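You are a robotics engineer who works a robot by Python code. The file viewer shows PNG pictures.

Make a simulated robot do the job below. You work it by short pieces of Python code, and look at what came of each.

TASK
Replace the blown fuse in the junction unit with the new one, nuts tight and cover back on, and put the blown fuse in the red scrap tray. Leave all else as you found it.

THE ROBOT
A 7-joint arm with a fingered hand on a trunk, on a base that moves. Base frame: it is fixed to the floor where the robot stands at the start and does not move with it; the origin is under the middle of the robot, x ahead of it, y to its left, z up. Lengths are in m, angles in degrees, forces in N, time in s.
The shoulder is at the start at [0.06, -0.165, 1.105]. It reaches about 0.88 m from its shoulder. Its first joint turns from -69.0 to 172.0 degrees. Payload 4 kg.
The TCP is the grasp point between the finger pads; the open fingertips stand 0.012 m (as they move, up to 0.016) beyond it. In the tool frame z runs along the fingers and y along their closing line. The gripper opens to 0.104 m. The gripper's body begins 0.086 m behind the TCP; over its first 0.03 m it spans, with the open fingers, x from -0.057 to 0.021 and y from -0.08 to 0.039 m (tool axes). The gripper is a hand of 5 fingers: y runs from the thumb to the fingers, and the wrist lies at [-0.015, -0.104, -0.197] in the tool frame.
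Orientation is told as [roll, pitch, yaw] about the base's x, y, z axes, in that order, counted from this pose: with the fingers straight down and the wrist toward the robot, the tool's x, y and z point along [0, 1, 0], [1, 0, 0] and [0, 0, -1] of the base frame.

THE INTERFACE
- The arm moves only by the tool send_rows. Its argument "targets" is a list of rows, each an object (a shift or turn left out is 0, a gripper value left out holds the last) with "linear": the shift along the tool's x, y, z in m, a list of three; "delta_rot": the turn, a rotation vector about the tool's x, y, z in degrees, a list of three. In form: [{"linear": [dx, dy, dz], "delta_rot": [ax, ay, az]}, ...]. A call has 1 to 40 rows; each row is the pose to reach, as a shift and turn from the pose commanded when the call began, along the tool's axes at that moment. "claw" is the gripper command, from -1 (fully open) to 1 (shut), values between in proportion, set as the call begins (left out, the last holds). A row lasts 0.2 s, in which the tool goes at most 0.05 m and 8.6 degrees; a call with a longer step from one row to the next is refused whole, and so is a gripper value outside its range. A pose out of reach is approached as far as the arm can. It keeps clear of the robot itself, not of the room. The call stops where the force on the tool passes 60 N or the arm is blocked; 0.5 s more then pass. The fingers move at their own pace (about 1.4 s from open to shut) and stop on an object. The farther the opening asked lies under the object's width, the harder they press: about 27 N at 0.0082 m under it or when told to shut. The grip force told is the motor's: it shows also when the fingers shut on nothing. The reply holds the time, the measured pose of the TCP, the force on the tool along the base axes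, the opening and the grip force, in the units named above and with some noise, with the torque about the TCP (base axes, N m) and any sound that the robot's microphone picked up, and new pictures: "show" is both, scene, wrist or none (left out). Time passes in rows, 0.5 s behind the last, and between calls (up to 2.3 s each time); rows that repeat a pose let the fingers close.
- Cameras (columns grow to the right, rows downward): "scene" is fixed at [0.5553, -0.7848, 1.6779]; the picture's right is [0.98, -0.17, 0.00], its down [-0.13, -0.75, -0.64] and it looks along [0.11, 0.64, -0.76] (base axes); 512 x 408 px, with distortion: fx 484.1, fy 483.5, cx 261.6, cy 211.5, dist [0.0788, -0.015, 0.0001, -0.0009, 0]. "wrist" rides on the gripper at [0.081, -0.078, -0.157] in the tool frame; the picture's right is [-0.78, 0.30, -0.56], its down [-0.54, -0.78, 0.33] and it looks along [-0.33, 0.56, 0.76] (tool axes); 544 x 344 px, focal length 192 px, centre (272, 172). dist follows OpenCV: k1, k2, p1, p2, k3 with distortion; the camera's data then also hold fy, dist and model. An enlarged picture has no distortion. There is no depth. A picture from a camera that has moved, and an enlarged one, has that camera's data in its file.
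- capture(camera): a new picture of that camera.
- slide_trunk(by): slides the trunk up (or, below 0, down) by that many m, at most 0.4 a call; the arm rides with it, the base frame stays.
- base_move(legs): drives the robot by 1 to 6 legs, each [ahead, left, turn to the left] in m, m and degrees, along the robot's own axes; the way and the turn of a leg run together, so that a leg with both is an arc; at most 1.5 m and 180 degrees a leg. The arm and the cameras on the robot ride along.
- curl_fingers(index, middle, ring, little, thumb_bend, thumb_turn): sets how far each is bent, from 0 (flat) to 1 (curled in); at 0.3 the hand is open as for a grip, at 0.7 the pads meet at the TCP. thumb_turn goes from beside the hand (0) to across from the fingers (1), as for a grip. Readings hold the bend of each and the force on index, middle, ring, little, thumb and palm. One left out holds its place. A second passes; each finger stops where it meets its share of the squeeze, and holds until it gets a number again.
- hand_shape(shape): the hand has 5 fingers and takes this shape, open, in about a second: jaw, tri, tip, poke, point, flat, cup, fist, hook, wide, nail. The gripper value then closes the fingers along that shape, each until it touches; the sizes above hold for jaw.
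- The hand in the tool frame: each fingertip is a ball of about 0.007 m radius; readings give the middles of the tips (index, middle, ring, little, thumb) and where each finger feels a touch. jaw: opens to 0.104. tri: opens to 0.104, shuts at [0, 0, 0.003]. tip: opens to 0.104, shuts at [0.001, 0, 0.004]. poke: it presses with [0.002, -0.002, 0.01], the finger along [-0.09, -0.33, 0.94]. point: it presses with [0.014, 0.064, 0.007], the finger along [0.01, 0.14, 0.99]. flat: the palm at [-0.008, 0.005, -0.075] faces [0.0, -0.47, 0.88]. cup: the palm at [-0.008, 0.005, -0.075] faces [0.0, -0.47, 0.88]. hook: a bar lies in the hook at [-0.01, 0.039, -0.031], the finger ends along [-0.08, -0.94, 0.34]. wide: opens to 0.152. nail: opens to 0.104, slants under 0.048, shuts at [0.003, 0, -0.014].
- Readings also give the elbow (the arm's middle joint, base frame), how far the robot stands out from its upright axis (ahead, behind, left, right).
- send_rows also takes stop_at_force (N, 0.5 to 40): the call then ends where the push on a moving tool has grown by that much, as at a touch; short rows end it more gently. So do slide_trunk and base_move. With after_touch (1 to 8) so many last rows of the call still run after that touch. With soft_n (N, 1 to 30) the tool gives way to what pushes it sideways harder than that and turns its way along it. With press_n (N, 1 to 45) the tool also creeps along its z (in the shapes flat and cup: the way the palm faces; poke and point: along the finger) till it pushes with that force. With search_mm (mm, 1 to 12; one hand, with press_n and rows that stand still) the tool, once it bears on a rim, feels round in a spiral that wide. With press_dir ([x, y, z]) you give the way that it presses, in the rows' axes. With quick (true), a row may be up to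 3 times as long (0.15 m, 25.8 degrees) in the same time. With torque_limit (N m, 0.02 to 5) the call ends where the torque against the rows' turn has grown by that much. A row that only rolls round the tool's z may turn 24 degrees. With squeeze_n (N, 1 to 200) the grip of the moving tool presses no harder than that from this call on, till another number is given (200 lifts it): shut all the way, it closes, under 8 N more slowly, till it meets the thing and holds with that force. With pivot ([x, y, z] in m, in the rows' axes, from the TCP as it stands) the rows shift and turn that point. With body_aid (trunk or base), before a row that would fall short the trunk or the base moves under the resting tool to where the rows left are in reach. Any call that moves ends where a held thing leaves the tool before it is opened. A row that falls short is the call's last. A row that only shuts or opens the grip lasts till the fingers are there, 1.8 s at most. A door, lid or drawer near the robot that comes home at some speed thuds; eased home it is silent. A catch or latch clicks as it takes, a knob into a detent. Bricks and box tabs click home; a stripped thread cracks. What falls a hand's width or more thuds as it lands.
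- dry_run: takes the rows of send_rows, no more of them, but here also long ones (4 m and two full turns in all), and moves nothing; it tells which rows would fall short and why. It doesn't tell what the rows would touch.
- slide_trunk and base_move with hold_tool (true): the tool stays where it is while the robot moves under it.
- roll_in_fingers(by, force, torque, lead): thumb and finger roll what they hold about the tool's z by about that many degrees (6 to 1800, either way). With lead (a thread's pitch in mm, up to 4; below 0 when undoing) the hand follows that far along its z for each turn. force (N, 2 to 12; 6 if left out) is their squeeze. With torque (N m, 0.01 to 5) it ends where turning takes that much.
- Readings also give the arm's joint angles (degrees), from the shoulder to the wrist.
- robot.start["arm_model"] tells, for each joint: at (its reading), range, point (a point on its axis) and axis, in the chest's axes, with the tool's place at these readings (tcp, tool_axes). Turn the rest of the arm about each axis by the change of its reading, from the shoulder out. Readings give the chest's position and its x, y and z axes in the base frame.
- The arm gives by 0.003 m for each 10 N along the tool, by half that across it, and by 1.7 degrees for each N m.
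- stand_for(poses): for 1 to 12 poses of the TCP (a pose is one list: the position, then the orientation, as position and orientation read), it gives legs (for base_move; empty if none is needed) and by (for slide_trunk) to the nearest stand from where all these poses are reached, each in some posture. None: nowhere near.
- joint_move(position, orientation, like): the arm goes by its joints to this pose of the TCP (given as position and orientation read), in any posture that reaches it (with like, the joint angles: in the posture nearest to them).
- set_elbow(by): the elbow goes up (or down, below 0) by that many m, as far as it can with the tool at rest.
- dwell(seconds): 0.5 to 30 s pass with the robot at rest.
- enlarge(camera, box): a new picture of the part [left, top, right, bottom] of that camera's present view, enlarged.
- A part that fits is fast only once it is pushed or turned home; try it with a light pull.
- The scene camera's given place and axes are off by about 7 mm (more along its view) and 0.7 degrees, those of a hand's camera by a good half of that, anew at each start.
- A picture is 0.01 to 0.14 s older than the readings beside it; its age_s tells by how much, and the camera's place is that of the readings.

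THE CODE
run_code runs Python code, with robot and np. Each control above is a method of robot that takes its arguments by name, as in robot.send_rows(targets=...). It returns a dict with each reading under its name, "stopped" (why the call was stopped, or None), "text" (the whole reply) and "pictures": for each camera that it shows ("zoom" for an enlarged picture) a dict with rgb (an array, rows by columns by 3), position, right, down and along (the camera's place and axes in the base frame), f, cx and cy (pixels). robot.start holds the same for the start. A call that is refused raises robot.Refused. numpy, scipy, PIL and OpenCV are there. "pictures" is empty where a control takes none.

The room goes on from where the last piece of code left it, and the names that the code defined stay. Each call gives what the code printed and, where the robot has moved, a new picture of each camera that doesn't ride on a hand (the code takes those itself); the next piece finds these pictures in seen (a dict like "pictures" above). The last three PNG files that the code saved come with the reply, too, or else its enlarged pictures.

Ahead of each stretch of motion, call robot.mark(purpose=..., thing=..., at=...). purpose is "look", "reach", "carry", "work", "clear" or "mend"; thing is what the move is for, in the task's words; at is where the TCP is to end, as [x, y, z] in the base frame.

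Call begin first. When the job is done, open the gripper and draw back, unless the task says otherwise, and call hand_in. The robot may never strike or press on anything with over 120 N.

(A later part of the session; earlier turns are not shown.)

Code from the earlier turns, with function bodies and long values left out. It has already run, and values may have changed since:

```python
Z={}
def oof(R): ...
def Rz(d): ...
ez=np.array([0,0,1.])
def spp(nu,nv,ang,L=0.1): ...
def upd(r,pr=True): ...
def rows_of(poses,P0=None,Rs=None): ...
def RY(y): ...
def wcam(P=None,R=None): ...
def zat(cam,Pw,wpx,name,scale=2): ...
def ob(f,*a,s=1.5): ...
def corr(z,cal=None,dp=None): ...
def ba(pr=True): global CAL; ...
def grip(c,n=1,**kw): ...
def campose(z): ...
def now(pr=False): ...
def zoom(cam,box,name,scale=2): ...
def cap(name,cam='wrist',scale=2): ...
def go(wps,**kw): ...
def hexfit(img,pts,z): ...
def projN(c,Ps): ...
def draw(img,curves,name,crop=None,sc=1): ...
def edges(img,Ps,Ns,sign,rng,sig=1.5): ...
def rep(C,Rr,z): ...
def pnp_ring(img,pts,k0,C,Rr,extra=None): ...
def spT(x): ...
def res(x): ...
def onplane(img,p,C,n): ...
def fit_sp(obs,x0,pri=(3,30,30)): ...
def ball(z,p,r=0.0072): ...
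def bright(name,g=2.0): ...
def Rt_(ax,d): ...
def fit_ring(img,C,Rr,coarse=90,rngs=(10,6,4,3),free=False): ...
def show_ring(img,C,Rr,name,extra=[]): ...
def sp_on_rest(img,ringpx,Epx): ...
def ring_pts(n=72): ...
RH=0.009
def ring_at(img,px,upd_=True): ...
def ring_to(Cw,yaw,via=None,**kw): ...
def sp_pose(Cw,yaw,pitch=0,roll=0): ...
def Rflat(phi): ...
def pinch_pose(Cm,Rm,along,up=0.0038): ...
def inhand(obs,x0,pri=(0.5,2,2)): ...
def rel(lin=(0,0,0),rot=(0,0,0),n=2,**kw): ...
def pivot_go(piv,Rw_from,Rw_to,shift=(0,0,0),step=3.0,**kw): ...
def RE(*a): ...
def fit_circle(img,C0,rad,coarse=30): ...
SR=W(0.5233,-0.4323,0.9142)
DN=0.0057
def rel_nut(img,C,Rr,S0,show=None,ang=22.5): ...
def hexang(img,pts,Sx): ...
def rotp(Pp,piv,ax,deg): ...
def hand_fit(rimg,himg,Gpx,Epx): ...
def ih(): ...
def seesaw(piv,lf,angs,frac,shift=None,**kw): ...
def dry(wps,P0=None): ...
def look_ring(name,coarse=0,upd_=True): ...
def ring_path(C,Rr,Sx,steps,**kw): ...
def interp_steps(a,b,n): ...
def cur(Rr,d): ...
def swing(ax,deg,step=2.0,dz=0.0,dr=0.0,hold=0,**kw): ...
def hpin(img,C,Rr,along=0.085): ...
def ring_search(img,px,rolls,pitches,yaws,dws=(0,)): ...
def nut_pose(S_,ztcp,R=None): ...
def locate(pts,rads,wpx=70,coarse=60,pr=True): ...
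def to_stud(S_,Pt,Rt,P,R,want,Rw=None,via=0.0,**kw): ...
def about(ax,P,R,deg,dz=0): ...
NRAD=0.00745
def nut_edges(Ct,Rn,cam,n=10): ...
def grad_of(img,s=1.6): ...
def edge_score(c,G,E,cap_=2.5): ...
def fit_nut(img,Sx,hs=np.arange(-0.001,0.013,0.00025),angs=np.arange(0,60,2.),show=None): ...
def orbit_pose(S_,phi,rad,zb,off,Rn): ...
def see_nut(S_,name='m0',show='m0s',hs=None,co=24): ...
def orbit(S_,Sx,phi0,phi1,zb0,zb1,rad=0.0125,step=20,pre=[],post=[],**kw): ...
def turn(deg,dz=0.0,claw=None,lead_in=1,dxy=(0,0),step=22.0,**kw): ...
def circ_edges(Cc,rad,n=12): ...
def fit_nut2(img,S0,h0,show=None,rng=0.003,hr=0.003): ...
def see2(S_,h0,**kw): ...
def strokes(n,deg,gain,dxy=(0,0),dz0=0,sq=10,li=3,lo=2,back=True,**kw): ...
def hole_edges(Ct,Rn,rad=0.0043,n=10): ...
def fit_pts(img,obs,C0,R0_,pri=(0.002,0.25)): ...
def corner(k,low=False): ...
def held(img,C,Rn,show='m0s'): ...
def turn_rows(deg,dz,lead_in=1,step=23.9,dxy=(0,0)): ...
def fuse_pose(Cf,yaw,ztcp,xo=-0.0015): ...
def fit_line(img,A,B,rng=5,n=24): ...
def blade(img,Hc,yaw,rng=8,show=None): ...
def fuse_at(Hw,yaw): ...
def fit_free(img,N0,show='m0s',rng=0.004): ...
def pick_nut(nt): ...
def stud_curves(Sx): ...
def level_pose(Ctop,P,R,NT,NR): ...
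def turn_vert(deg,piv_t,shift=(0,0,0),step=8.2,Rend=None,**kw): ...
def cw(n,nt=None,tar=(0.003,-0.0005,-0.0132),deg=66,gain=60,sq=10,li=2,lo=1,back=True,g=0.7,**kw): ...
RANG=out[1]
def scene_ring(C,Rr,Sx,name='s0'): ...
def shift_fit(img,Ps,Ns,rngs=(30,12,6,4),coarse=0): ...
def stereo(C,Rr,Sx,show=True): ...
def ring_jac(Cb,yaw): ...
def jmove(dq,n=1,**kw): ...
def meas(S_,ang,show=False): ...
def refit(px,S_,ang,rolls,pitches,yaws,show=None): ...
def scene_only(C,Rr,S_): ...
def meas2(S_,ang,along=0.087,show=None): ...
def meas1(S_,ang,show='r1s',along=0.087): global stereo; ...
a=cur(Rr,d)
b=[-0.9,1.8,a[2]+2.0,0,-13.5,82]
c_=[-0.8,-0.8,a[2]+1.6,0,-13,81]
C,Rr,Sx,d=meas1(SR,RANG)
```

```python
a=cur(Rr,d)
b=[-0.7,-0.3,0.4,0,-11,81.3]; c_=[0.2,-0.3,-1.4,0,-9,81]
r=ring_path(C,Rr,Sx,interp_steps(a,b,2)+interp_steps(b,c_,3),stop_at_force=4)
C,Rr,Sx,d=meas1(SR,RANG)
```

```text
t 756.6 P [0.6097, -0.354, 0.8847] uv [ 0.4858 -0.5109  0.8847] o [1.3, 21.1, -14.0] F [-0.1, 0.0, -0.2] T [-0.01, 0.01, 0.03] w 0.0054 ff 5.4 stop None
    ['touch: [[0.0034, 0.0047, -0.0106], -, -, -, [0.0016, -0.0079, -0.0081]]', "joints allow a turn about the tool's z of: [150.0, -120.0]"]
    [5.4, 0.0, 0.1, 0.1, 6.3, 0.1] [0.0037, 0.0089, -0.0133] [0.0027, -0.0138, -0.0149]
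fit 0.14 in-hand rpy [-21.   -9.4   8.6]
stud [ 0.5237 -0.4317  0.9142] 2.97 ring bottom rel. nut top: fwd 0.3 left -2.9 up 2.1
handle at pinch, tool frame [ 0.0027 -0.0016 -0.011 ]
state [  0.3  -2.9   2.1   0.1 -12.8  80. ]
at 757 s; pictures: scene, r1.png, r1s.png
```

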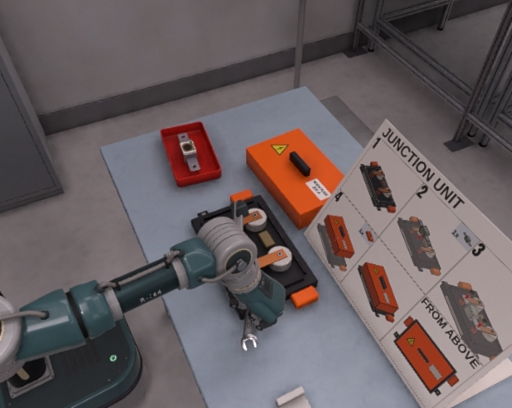

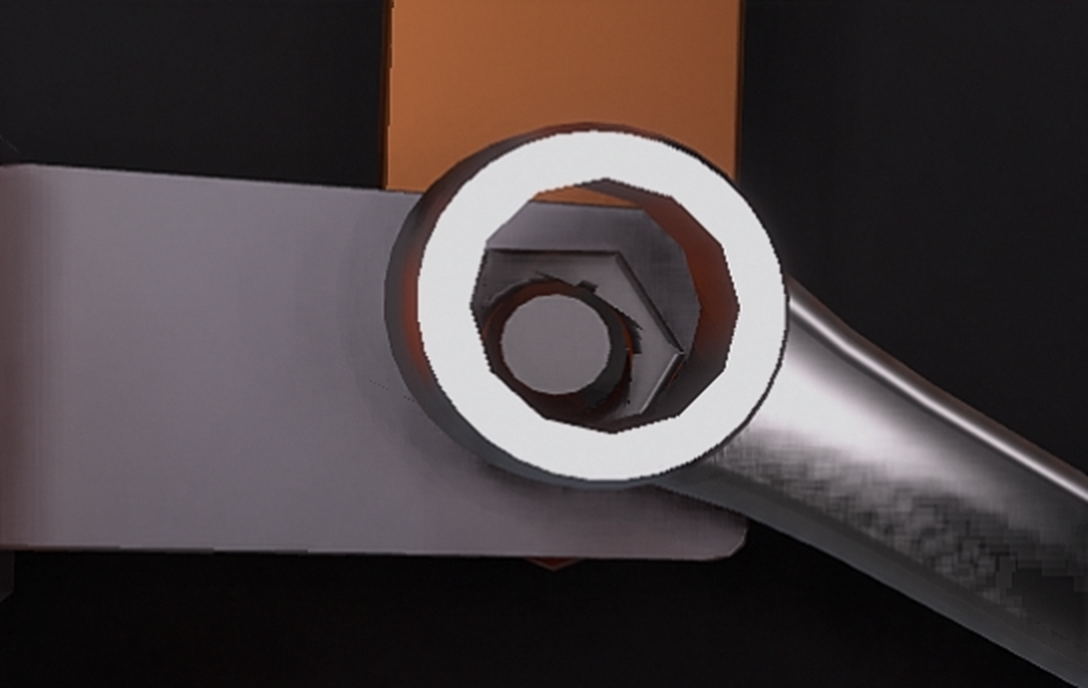

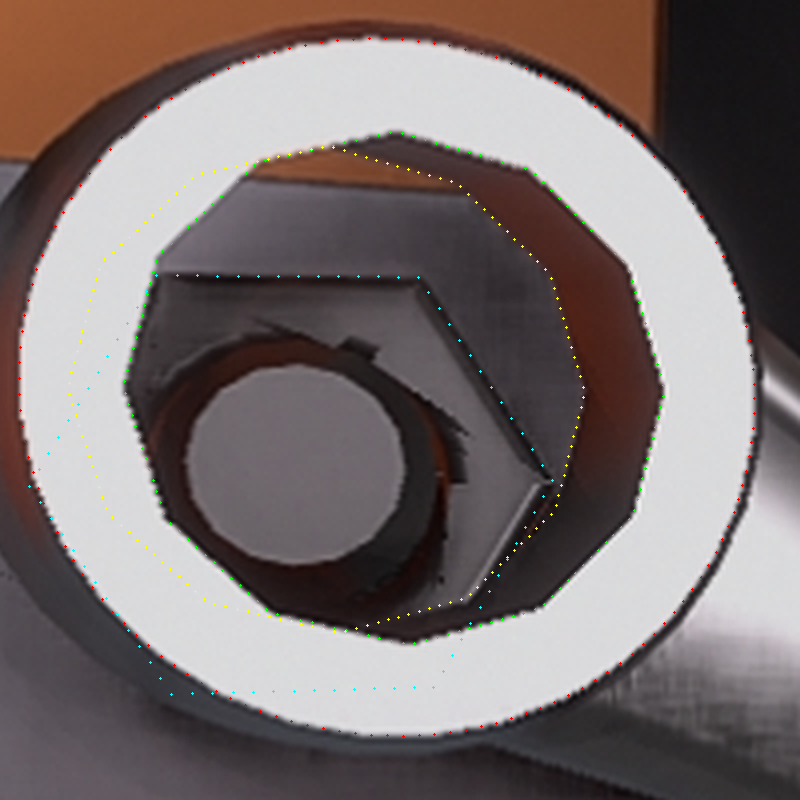

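```python
a=cur(Rr,d)
b=[-0.3,-0.8,a[2]+1.5,0,-13,86]; c_=[-0.8,0,a[2]+1.2,0,-19,110]
P,R=now(); Pt,Rt=sp_pose(SR+[0,0,0.003],110,-20,0); print(Pt,oof(Rt)); dry([(Pt,Rt)])
robot.mark(purpose='mend',thing='spanner',at=[float(x) for x in Pt])
r=ring_path(C,Rr,Sx,interp_steps(a,b,2)+interp_steps(b,c_,7),stop_at_force=4)
C,Rr,Sx,d=meas1(SR,RANG)
```

```text
[ 0.6489 -0.3452  0.8722] [ 8.7388 21.1851 18.4112]
2 every row is in reach
fingertips at the last pose, as now bent (base frame): [[0.66, -0.339, 0.882], [0.67, -0.355, 0.924], [0.675, -0.372, 0.93], [0.679, -0.384, 0.933], [0.641, -0.347, 0.892]]
t 759.1 P [0.65, -0.3475, 0.8771] uv [ 0.5263 -0.516   0.8771] o [7.8, 20.9, 18.5] F [-1.1, 0.1, -1.8] T [0.03, -0.01, 0.0] w 0.0054 ff 4.7 stop None
    ['touch: [[0.0026, 0.0047, -0.0111], -, -, -, [0.0012, -0.0082, -0.0077]]', "joints allow a turn about the tool's z of: [160.0, -70.0]"]
    [5.5, 0.0, 0.1, 0.0, 6.1, 0.0] [0.0037, 0.0089, -0.0133] [0.0027, -0.0138, -0.0149]
fit 0.28 in-hand rpy [-20.7  -9.3   8.2]
stud [ 0.5227 -0.4327  0.9142] 2.98 ring bottom rel. nut top: fwd 0.5 left 0.1 up 4.4
handle at pinch, tool frame [ 0.0027 -0.0014 -0.0113]
state [  0.5   0.1   4.4   0.1 -18.8 109.9]
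at 759 s; pictures: scene, r1.png, r1s.png
```

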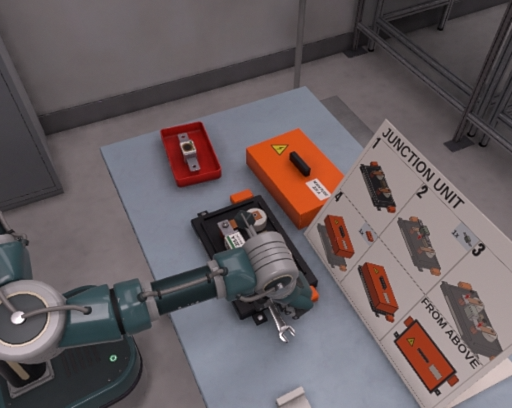

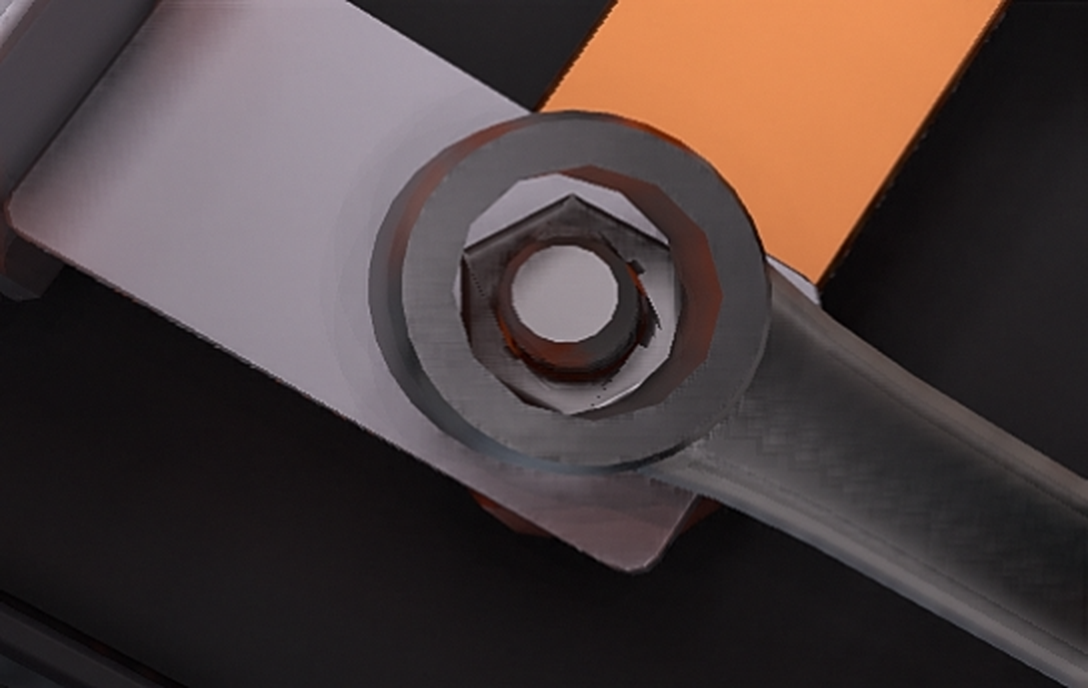

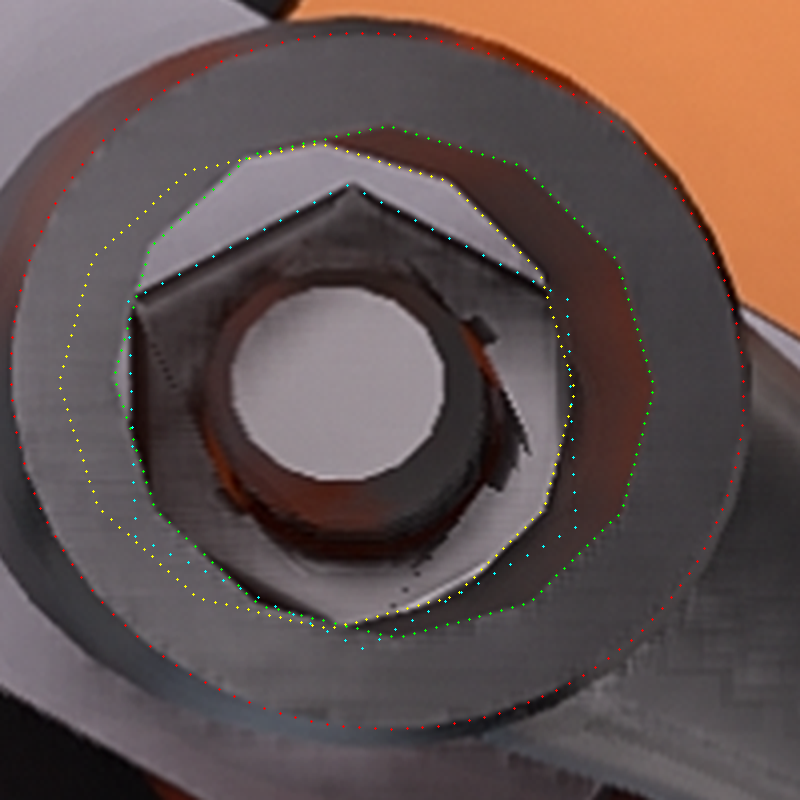

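```python
a=cur(Rr,d)
b=[-1.2,0,2.6,0,-18.8,110]; c_=[-1.0,0,-0.4,0,-18.5,110]
r=ring_path(C,Rr,Sx,interp_steps(a,b,2)+interp_steps(b,c_,2),stop_at_force=4)
C,Rr,Sx,d=meas1(SR,RANG)
```

```text
t 760.2 P [0.6516, -0.3489, 0.8726] uv [ 0.5275 -0.5178  0.8726] o [7.8, 20.9, 18.4] F [-0.3, -0.8, 0.0] T [0.0, -0.02, 0.03] w 0.0054 ff 4.5 stop None
    ['touch: [[0.0034, 0.0038, -0.0112], -, -, -, [0.0013, -0.0076, -0.0078]]', "joints allow a turn about the tool's z of: [150.0, -70.0]"]
    [5.5, 0.0, 0.0, 0.1, 6.2, 0.1] [0.0037, 0.0089, -0.0133] [0.0027, -0.0138, -0.0149]
fit 0.27 in-hand rpy [-20.7  -9.2   8.2]
stud [ 0.5239 -0.4316  0.9142] 2.99 ring bottom rel. nut top: fwd -1.2 left 0.1 up -0.1
handle at pinch, tool frame [ 0.0026 -0.0019 -0.0115]
state [ -1.2   0.1  -0.1   0.  -18.7 109.9]
at 760 s; pictures: scene, r1.png, r1s.png
```

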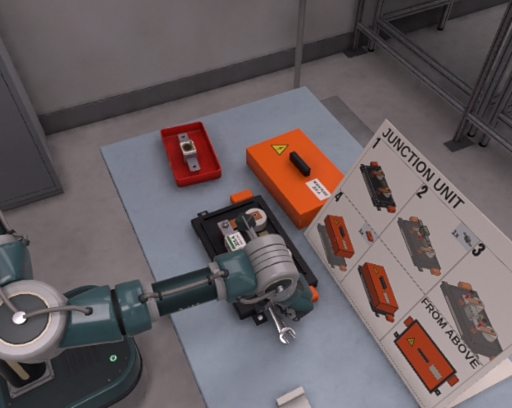

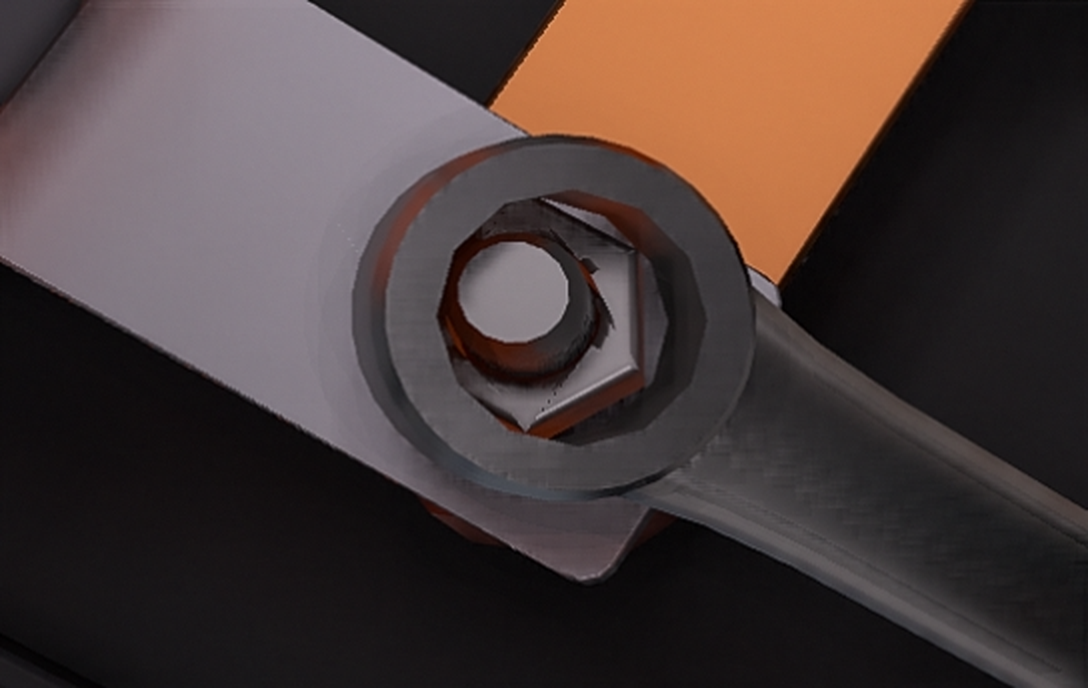

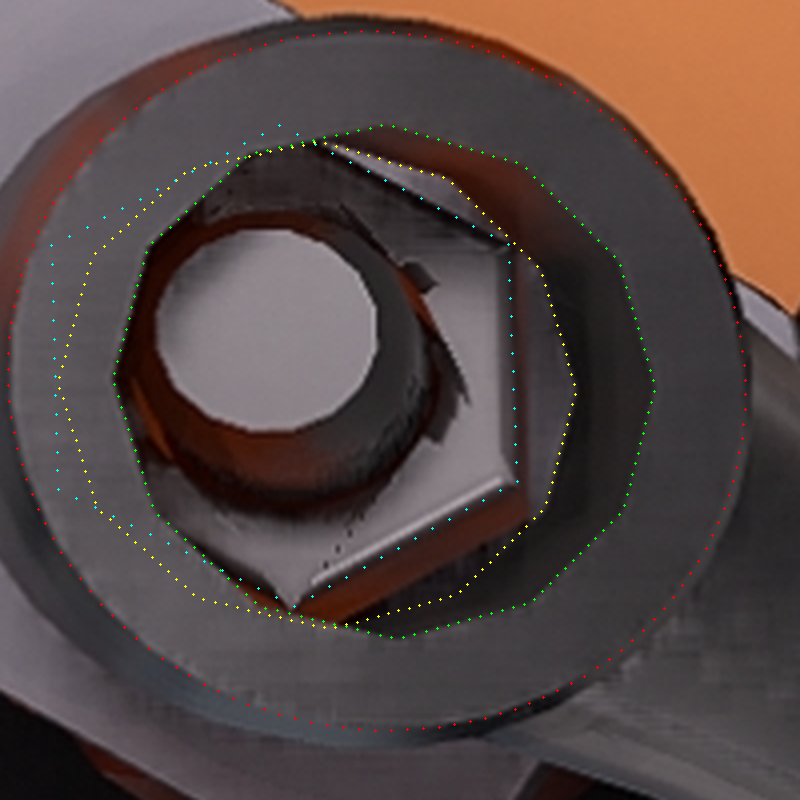

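```python
a=cur(Rr,d)
P,R=now(); robot.mark(purpose='carry',thing='spanner',at=[float(x) for x in P+ez*0.024])
b=[-0.3,0,-0.8,0,-15.5,110]; c_=[0.1,0,-2.0,0,-7,110]
r=ring_path(C,Rr,Sx,interp_steps(a,b,2)+interp_steps(b,c_,3),stop_at_force=5)
C,Rr,Sx,d=meas1(SR,RANG)
```

```text
t 761.6 P [0.652, -0.3531, 0.8894] uv [ 0.5267 -0.5219  0.8894] o [-5.0, 20.1, 14.0] F [-0.3, 0.1, -0.7] T [0.0, 0.01, 0.01] w 0.0054 ff 5.2 stop None
    ['touch: [[0.003, 0.0045, -0.0106], -, -, -, [0.0021, -0.007, -0.0084]]', "joints allow a turn about the tool's z of: [90.0, -90.0]"]
    [5.6, 0.0, 0.1, 0.1, 6.0, 0.1] [0.0037, 0.0089, -0.0133] [0.0027, -0.0138, -0.0149]
fit 0.29 in-hand rpy [-19.9 -10.    8.2]
stud [ 0.5237 -0.4319  0.9142] 2.98 ring bottom rel. nut top: fwd 0.3 left 0.3 up -2.3
handle at pinch, tool frame [ 0.0028 -0.0019 -0.0106]
state [  0.3   0.3  -2.3   0.8  -7.6 109.7]
at 762 s; pictures: scene, r1.png, r1s.png
```

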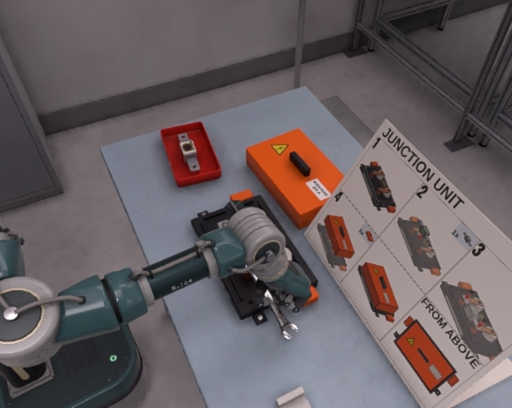

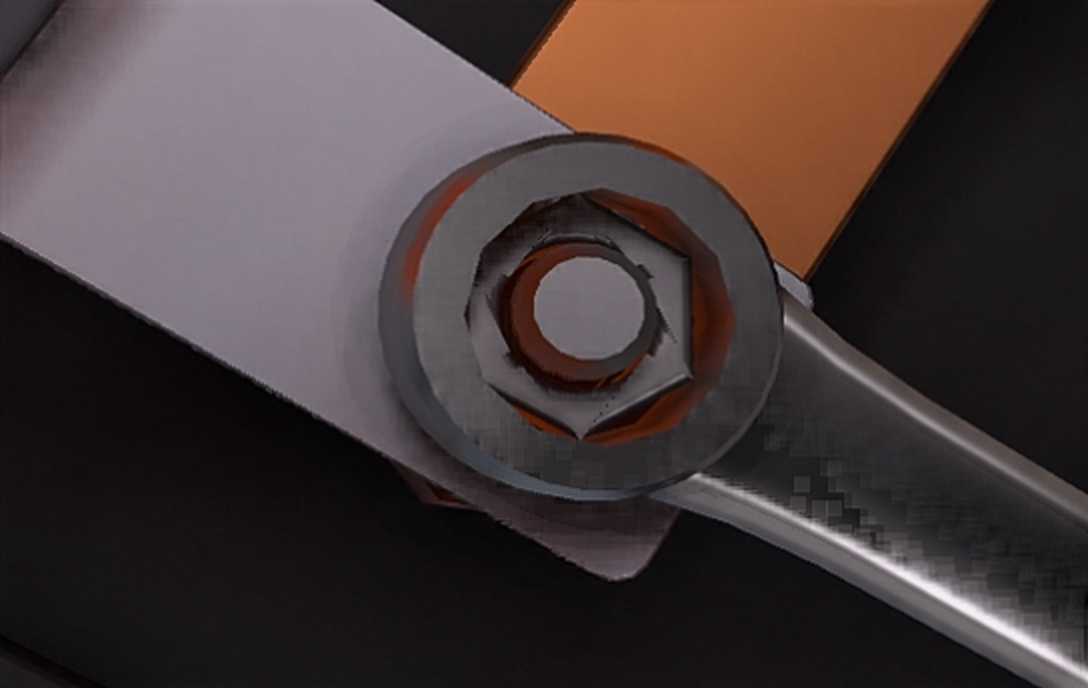

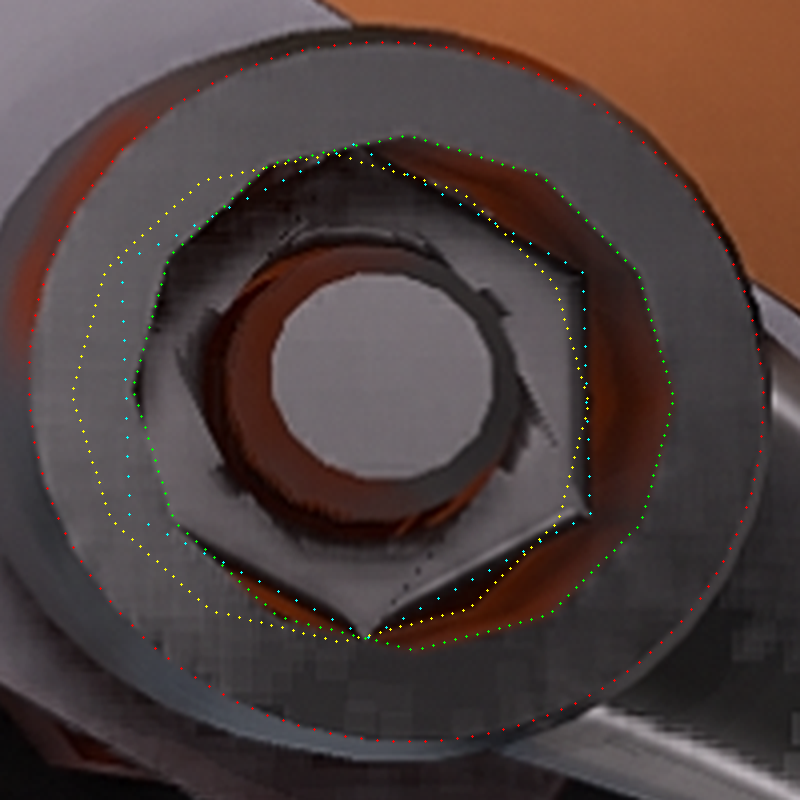

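```python
a=cur(Rr,d)
r=ring_path(C,Rr,Sx,interp_steps(a,[0.1,0.1,-3.0,0,-1,109],3),stop_at_force=5)
C,Rr,Sx,d=meas1(SR,RANG)
P,R=now(); robot.mark(purpose='work',thing='right nut',at=[float(x) for x in Sx+Rz(-28)@(P-Sx)])
r=swing(Sx,-12,2.0,hold=2,stop_at_force=6,squeeze_n=7,claw=1)
C,Rr,Sx,d=meas1(SR,RANG-8)
```

```text
t 763.4 P [0.6513, -0.3554, 0.8991] uv [ 0.5254 -0.5239  0.8991] o [-11.7, 18.1, 11.2] F [0.7, 1.3, -0.1] T [-0.02, -0.01, 0.02] w 0.0054 ff 5.2 stop None
    ['touch: [[0.0029, 0.0038, -0.0104], -, -, -, [0.0007, -0.0084, -0.0073]]', "joints allow a turn about the tool's z of: [80.0, -110.0]"]
    [5.5, 0.0, 0.1, 0.0, 5.7, 0.0] [0.0037, 0.0089, -0.0133] [0.0027, -0.0138, -0.0149]
fit 0.26 in-hand rpy [-22.   -7.6   7.3]
stud [ 0.5235 -0.4323  0.9142] 2.99 ring bottom rel. nut top: fwd -0.2 left 0.0 up -4.5
handle at pinch, tool frame [ 0.0026 -0.0016 -0.0122]
state [ -0.2   0.   -4.5  -2.5   1.8 109.2]
t 765.1 P [0.6324, -0.3591, 0.8979] uv [ 0.5062 -0.5222  0.8979] o [-11.8, 18.6, -0.8] F [0.1, 1.8, -0.9] T [-0.04, 0.02, 0.0] w 0.0053 ff 6.7 stop None
    ['mean force: [0.27, 1.16, -0.66]', 'touch: [[0.0036, 0.005, -0.0113], -, -, -, [0.0019, -0.008, -0.0081]]', "joints allow a turn about the tool's z of: [70.0, -110.0]"]
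    [7.4, 0.1, 0.0, 0.0, 7.0, 0.0] [0.0037, 0.0089, -0.0133] [0.003, -0.0131, -0.0156] torque on nut -0.03 radial (outward on hand) -1.1 yaw change -11.8
fit 0.24 in-hand rpy [-21.3  -7.5   7.7]
stud [ 0.5235 -0.4318  0.9142] 2.96 ring bottom rel. nut top: fwd -0.2 left -0.2 up -5.9
handle at pinch, tool frame [ 0.0025 -0.0012 -0.0129]
state [-0.2 -0.2 -5.9 -1.3  1.7 97.6]
at 765 s; pictures: scene, r1.png, r1s.png
```

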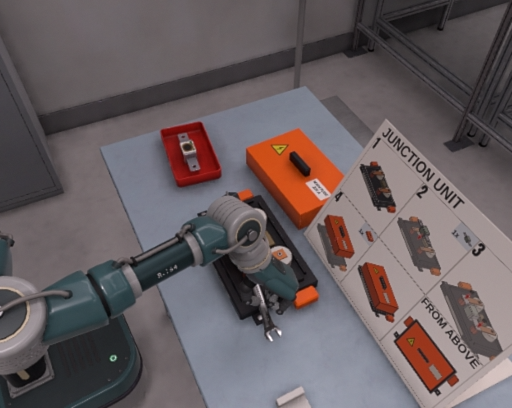

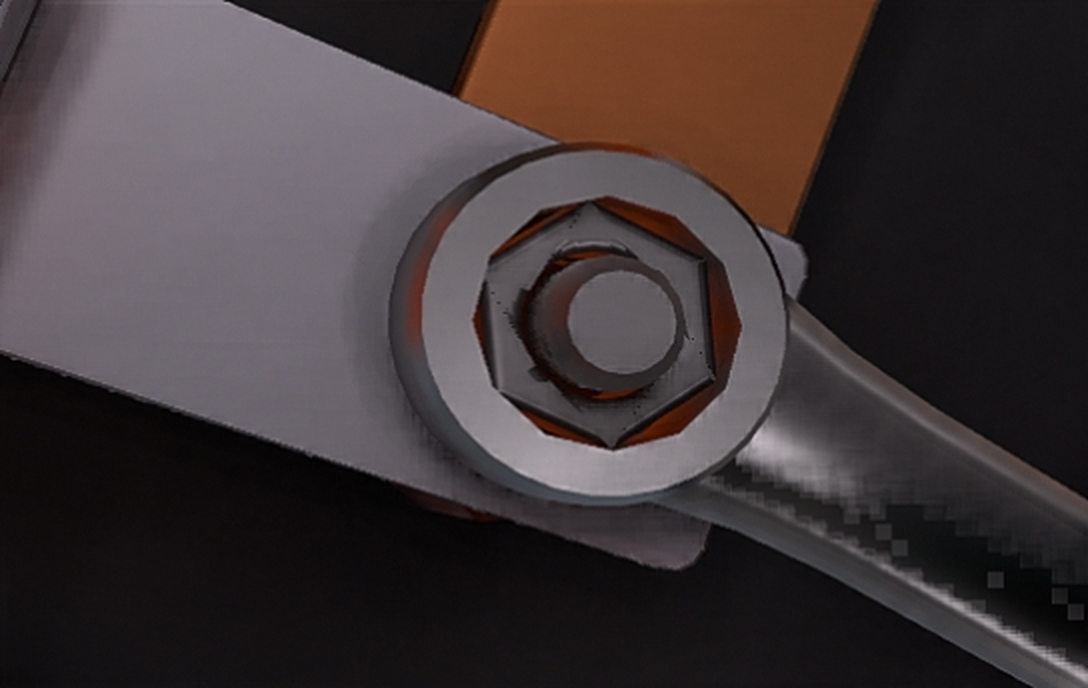

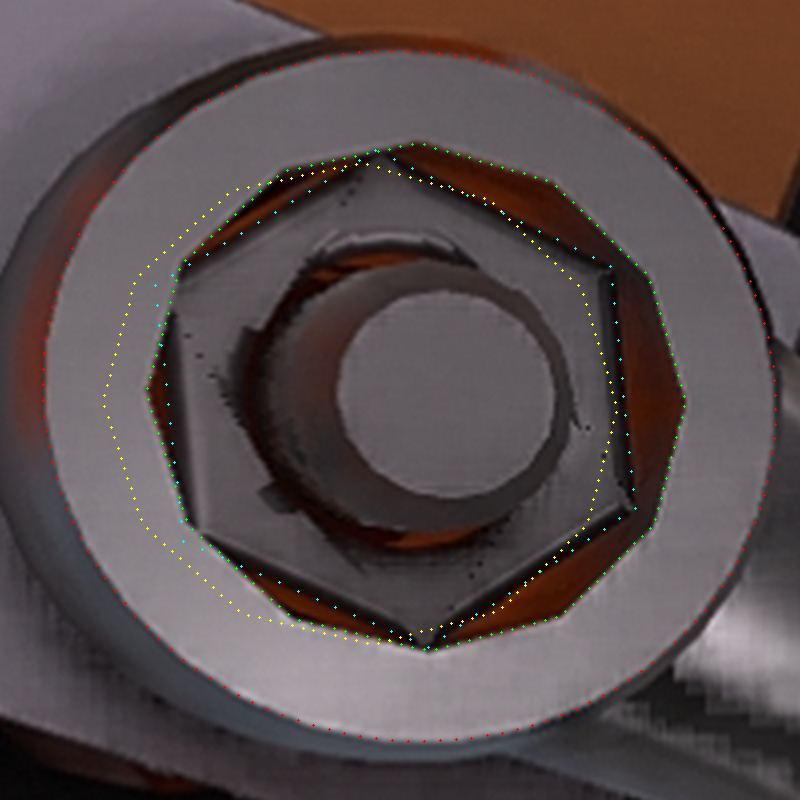

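```python
def nut_ang(img,Sx):
    c=corr(Z[img]); G=grad_of(img); N=Sx-[0,0,DN]; best=[]
    for a in np.arange(0,60,0.5):
        V=N+np.stack([np.cos(np.radians(a+60*np.arange(7))),np.sin(np.radians(a+60*np.arange(7))),np.zeros(7)],1)*NRAD
        t=np.linspace(0.25,0.75,10)[:,None]; best.append((edge_score(c,G,[V[i]+(V[i+1]-V[i])*t for i in range(6)]),a))
    s,a=max(best); print('nut corners %.1f (score %.1f)'%(a,s)); return a
nut_ang('r1',Sx)
r=swing(Sx,-22,2.0,hold=2,stop_at_force=6)
C,Rr,Sx,d=meas1(SR,RANG-8,None); ang=nut_ang('r1',Sx)
```

```text
nut corners 41.0 (score 15.9)
t 767.9 P [0.5981, -0.3554, 0.8982] uv [ 0.4743 -0.509   0.8982] o [-11.8, 18.6, -22.9] F [1.9, 1.2, -1.1] T [-0.03, 0.04, -0.01] w 0.0053 ff 7.3 stop None
    ['mean force: [1.85, 1.36, -0.77]', 'touch: [[0.0034, 0.0057, -0.011], -, -, -, [0.0014, -0.0077, -0.008]]', "joints allow a turn about the tool's z of: [150.0, -130.0]"]
    [8.1, 0.0, 0.0, 0.0, 6.7, 0.0] [0.0037, 0.0089, -0.0133] [0.003, -0.0131, -0.0156] torque on nut -0.12 radial (outward on hand) -1.8 yaw change -21.9
fit 0.23 in-hand rpy [-20.6  -7.7   7.6]
stud [ 0.523  -0.4309  0.9142] 2.96 ring bottom rel. nut top: fwd -0.3 left -0.1 up -6.3
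handle at pinch, tool frame [ 0.0027 -0.0016 -0.0125]
state [-0.3 -0.1 -6.3 -0.5  1.6 75.4]
nut corners 19.0 (score 15.6)
at 768 s; pictures: scene, r1.png
```

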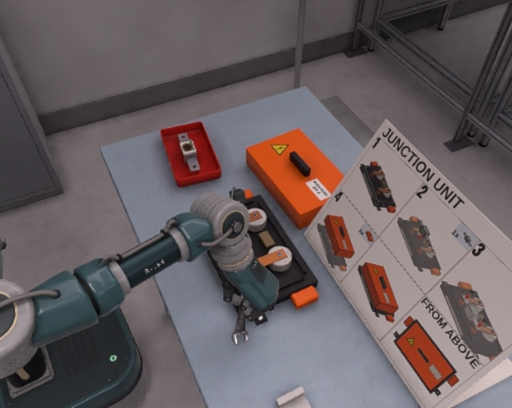

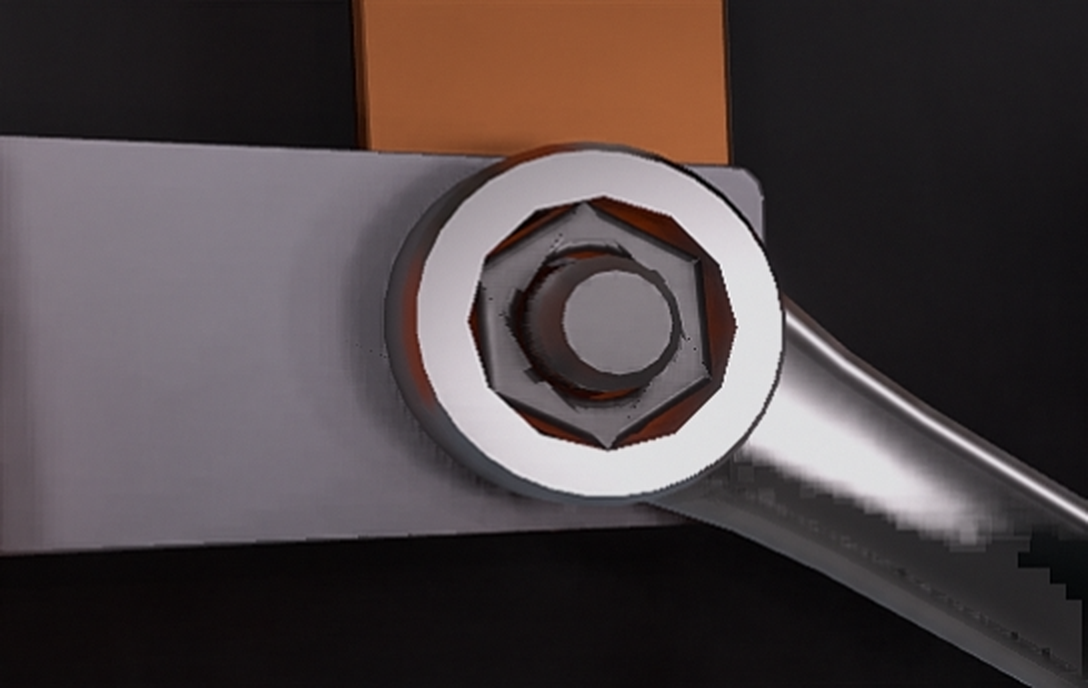

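```python
P,R=now()
dry([(Sx+Rz(a)@(P-Sx),Rz(a)@R) for a in (-20,-40,-60,-80,-100)])
robot.mark(purpose='work',thing='right nut',at=[float(x) for x in Sx+Rz(-25)@(P-Sx)])
r=swing(Sx,-25,2.5,hold=2,stop_at_force=5,dr=0.0005)
C,Rr,Sx,d=meas1(SR,RANG-8,None); ang=nut_ang('r1',Sx)
```

```text
5 every row is in reach
fingertips at the last pose, as now bent (base frame): [[0.54, -0.24, 0.906], [0.536, -0.243, 0.954], [0.522, -0.236, 0.964], [0.513, -0.23, 0.972], [0.551, -0.223, 0.915]]
t 770.5 P [0.5636, -0.3371, 0.8992] uv [ 0.4463 -0.4817  0.8992] o [-11.5, 18.4, -47.7] F [4.4, 1.7, -0.3] T [0.0, 0.03, -0.01] w 0.0053 ff 7.0 stop None
    ['mean force: [4.39, 1.21, -0.65]', 'touch: [[0.0029, 0.0045, -0.0111], -, -, -, [0.0041, -0.0086, -0.0082]]', "joints allow a turn about the tool's z of: [120.0, -160.0]"]
    [8.7, 0.0, 0.0, 0.1, 6.6, 0.0] [0.0037, 0.0089, -0.0133] [0.003, -0.0131, -0.0156] torque on nut -0.23 radial (outward on hand) -3.8 yaw change -24.7
fit 0.22 in-hand rpy [-20.4  -6.8   7.5]
stud [ 0.5239 -0.4308  0.9142] 2.97 ring bottom rel. nut top: fwd -0.3 left -0.1 up -6.1
handle at pinch, tool frame [ 0.0032 -0.0018 -0.013 ]
state [-0.3 -0.1 -6.1 -0.6  2.1 50.6]
nut corners 54.5 (score 14.8)
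at 771 s; pictures: scene, r1.png
```

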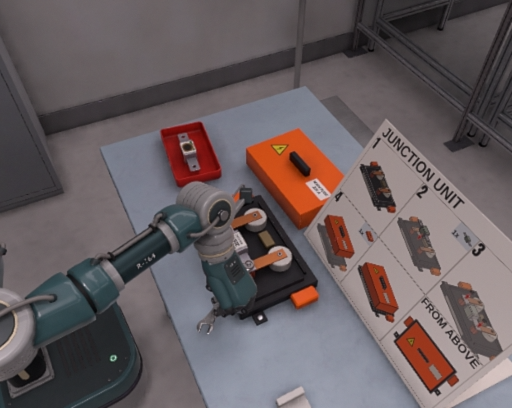

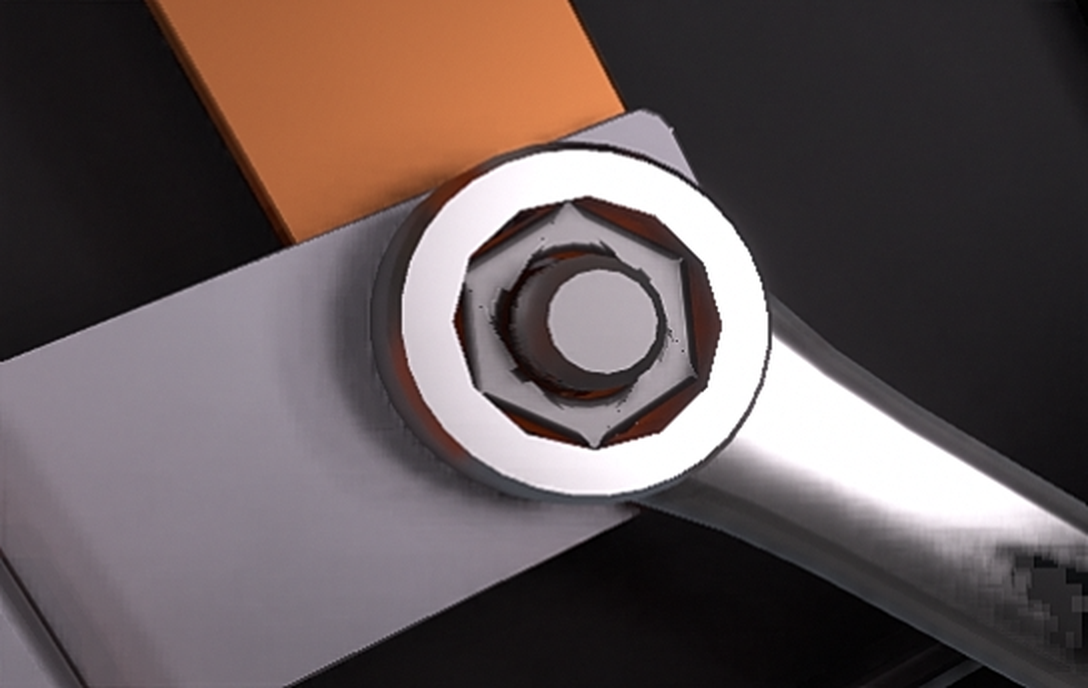

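```python
P,R=now(); robot.mark(purpose='work',thing='right nut',at=[float(x) for x in Sx+Rz(-18)@(P-Sx)])
r=swing(Sx,-18,2.0,hold=3,stop_at_force=7,dr=-0.0012)
C,Rr,Sx,d=meas1(SR,RANG-8,None); ang=nut_ang('r1',Sx)
```

```text
t 773.1 P [0.546, -0.3164, 0.8983] uv [ 0.4353 -0.4569  0.8983] o [-11.8, 18.1, -65.6] F [3.6, -1.1, -2.5] T [0.02, 0.04, -0.02] w 0.006 ff 7.2 stop None
    ['mean force: [4.29, -1.84, -1.92]', 'touch: [[0.0028, 0.005, -0.0127], -, -, -, [0.0049, -0.0081, -0.0081]]', "joints allow a turn about the tool's z of: [90.0, -240.0]"]
    [10.0, 0.1, 0.0, 0.0, 6.5, 0.1] [0.0037, 0.01, -0.0132] [0.0014, -0.0138, -0.0144] torque on nut -0.34 radial (outward on hand) -2.6 yaw change -17.6
fit 0.23 in-hand rpy [-20.2  -6.5   8.7]
stud [ 0.5231 -0.4312  0.9142] 2.98 ring bottom rel. nut top: fwd -0.2 left 0.0 up -5.6
handle at pinch, tool frame [ 0.0029 -0.0011 -0.0132]
state [-0.2  0.  -5.6 -0.5  2.4 33.9]
nut corners 38.0 (score 14.8)
at 773 s; pictures: scene, r1.png
```

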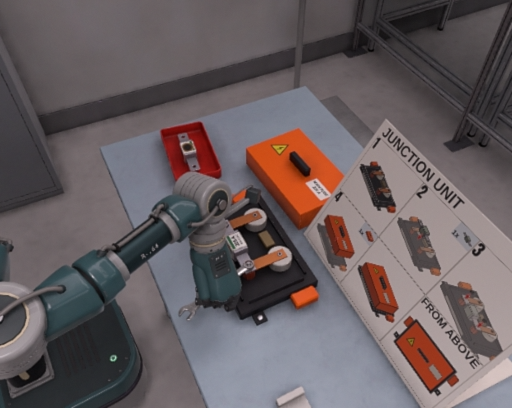

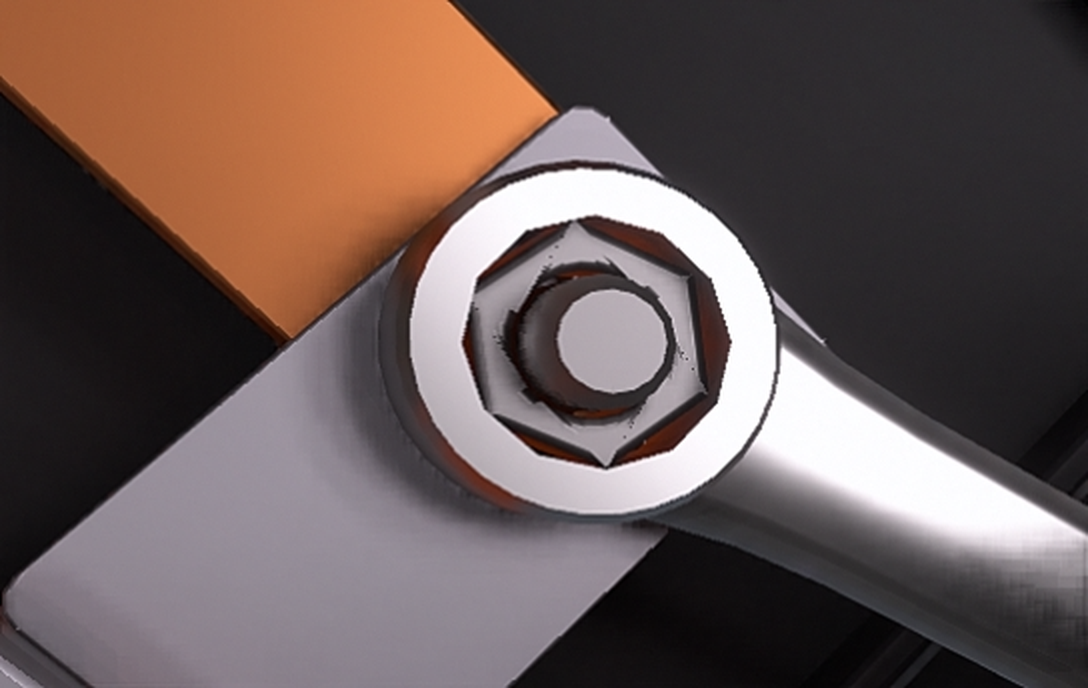

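```python
P,R=now(); robot.mark(purpose='work',thing='right nut',at=[float(x) for x in Sx+Rz(-20)@(P-Sx)])
r=swing(Sx,-21,1.75,hold=3,stop_at_force=6,dr=-0.0006)
C,Rr,Sx,d=meas1(SR,RANG-8,None); ang=nut_ang('r1',Sx)
```

```text
t 776.3 P [0.5346, -0.2839, 0.899] uv [ 0.4334 -0.4225  0.899 ] o [-12.2, 18.1, -87.3] F [1.7, -3.4, -1.3] T [0.08, 0.04, 0.04] w 0.0061 ff 6.5 stop None
    ['mean force: [2.55, -3.74, -1.72]', 'touch: [[0.0026, 0.0053, -0.0121], -, -, -, [0.0062, -0.0078, -0.0085]]', "joints allow a turn about the tool's z of: [60.0, -190.0]"]
    [10.0, 0.0, 0.0, 0.0, 5.9, 0.0] [0.0037, 0.01, -0.0132] [0.0024, -0.0135, -0.0148] torque on nut -0.41 radial (outward on hand) -1.8 yaw change -21.2
fit 0.24 in-hand rpy [-21.   -6.7   9.4]
stud [ 0.5247 -0.4302  0.9142] 3.18 ring bottom rel. nut top: fwd 0.0 left -0.0 up -6.0
stud fit off
handle at pinch, tool frame [ 0.0033 -0.0007 -0.0131]
state [ 1.4  2.1 -6.  -1.1  2.2 13.2]
nut corners 31.0 (score 7.2)
at 776 s; pictures: scene, r1.png
```

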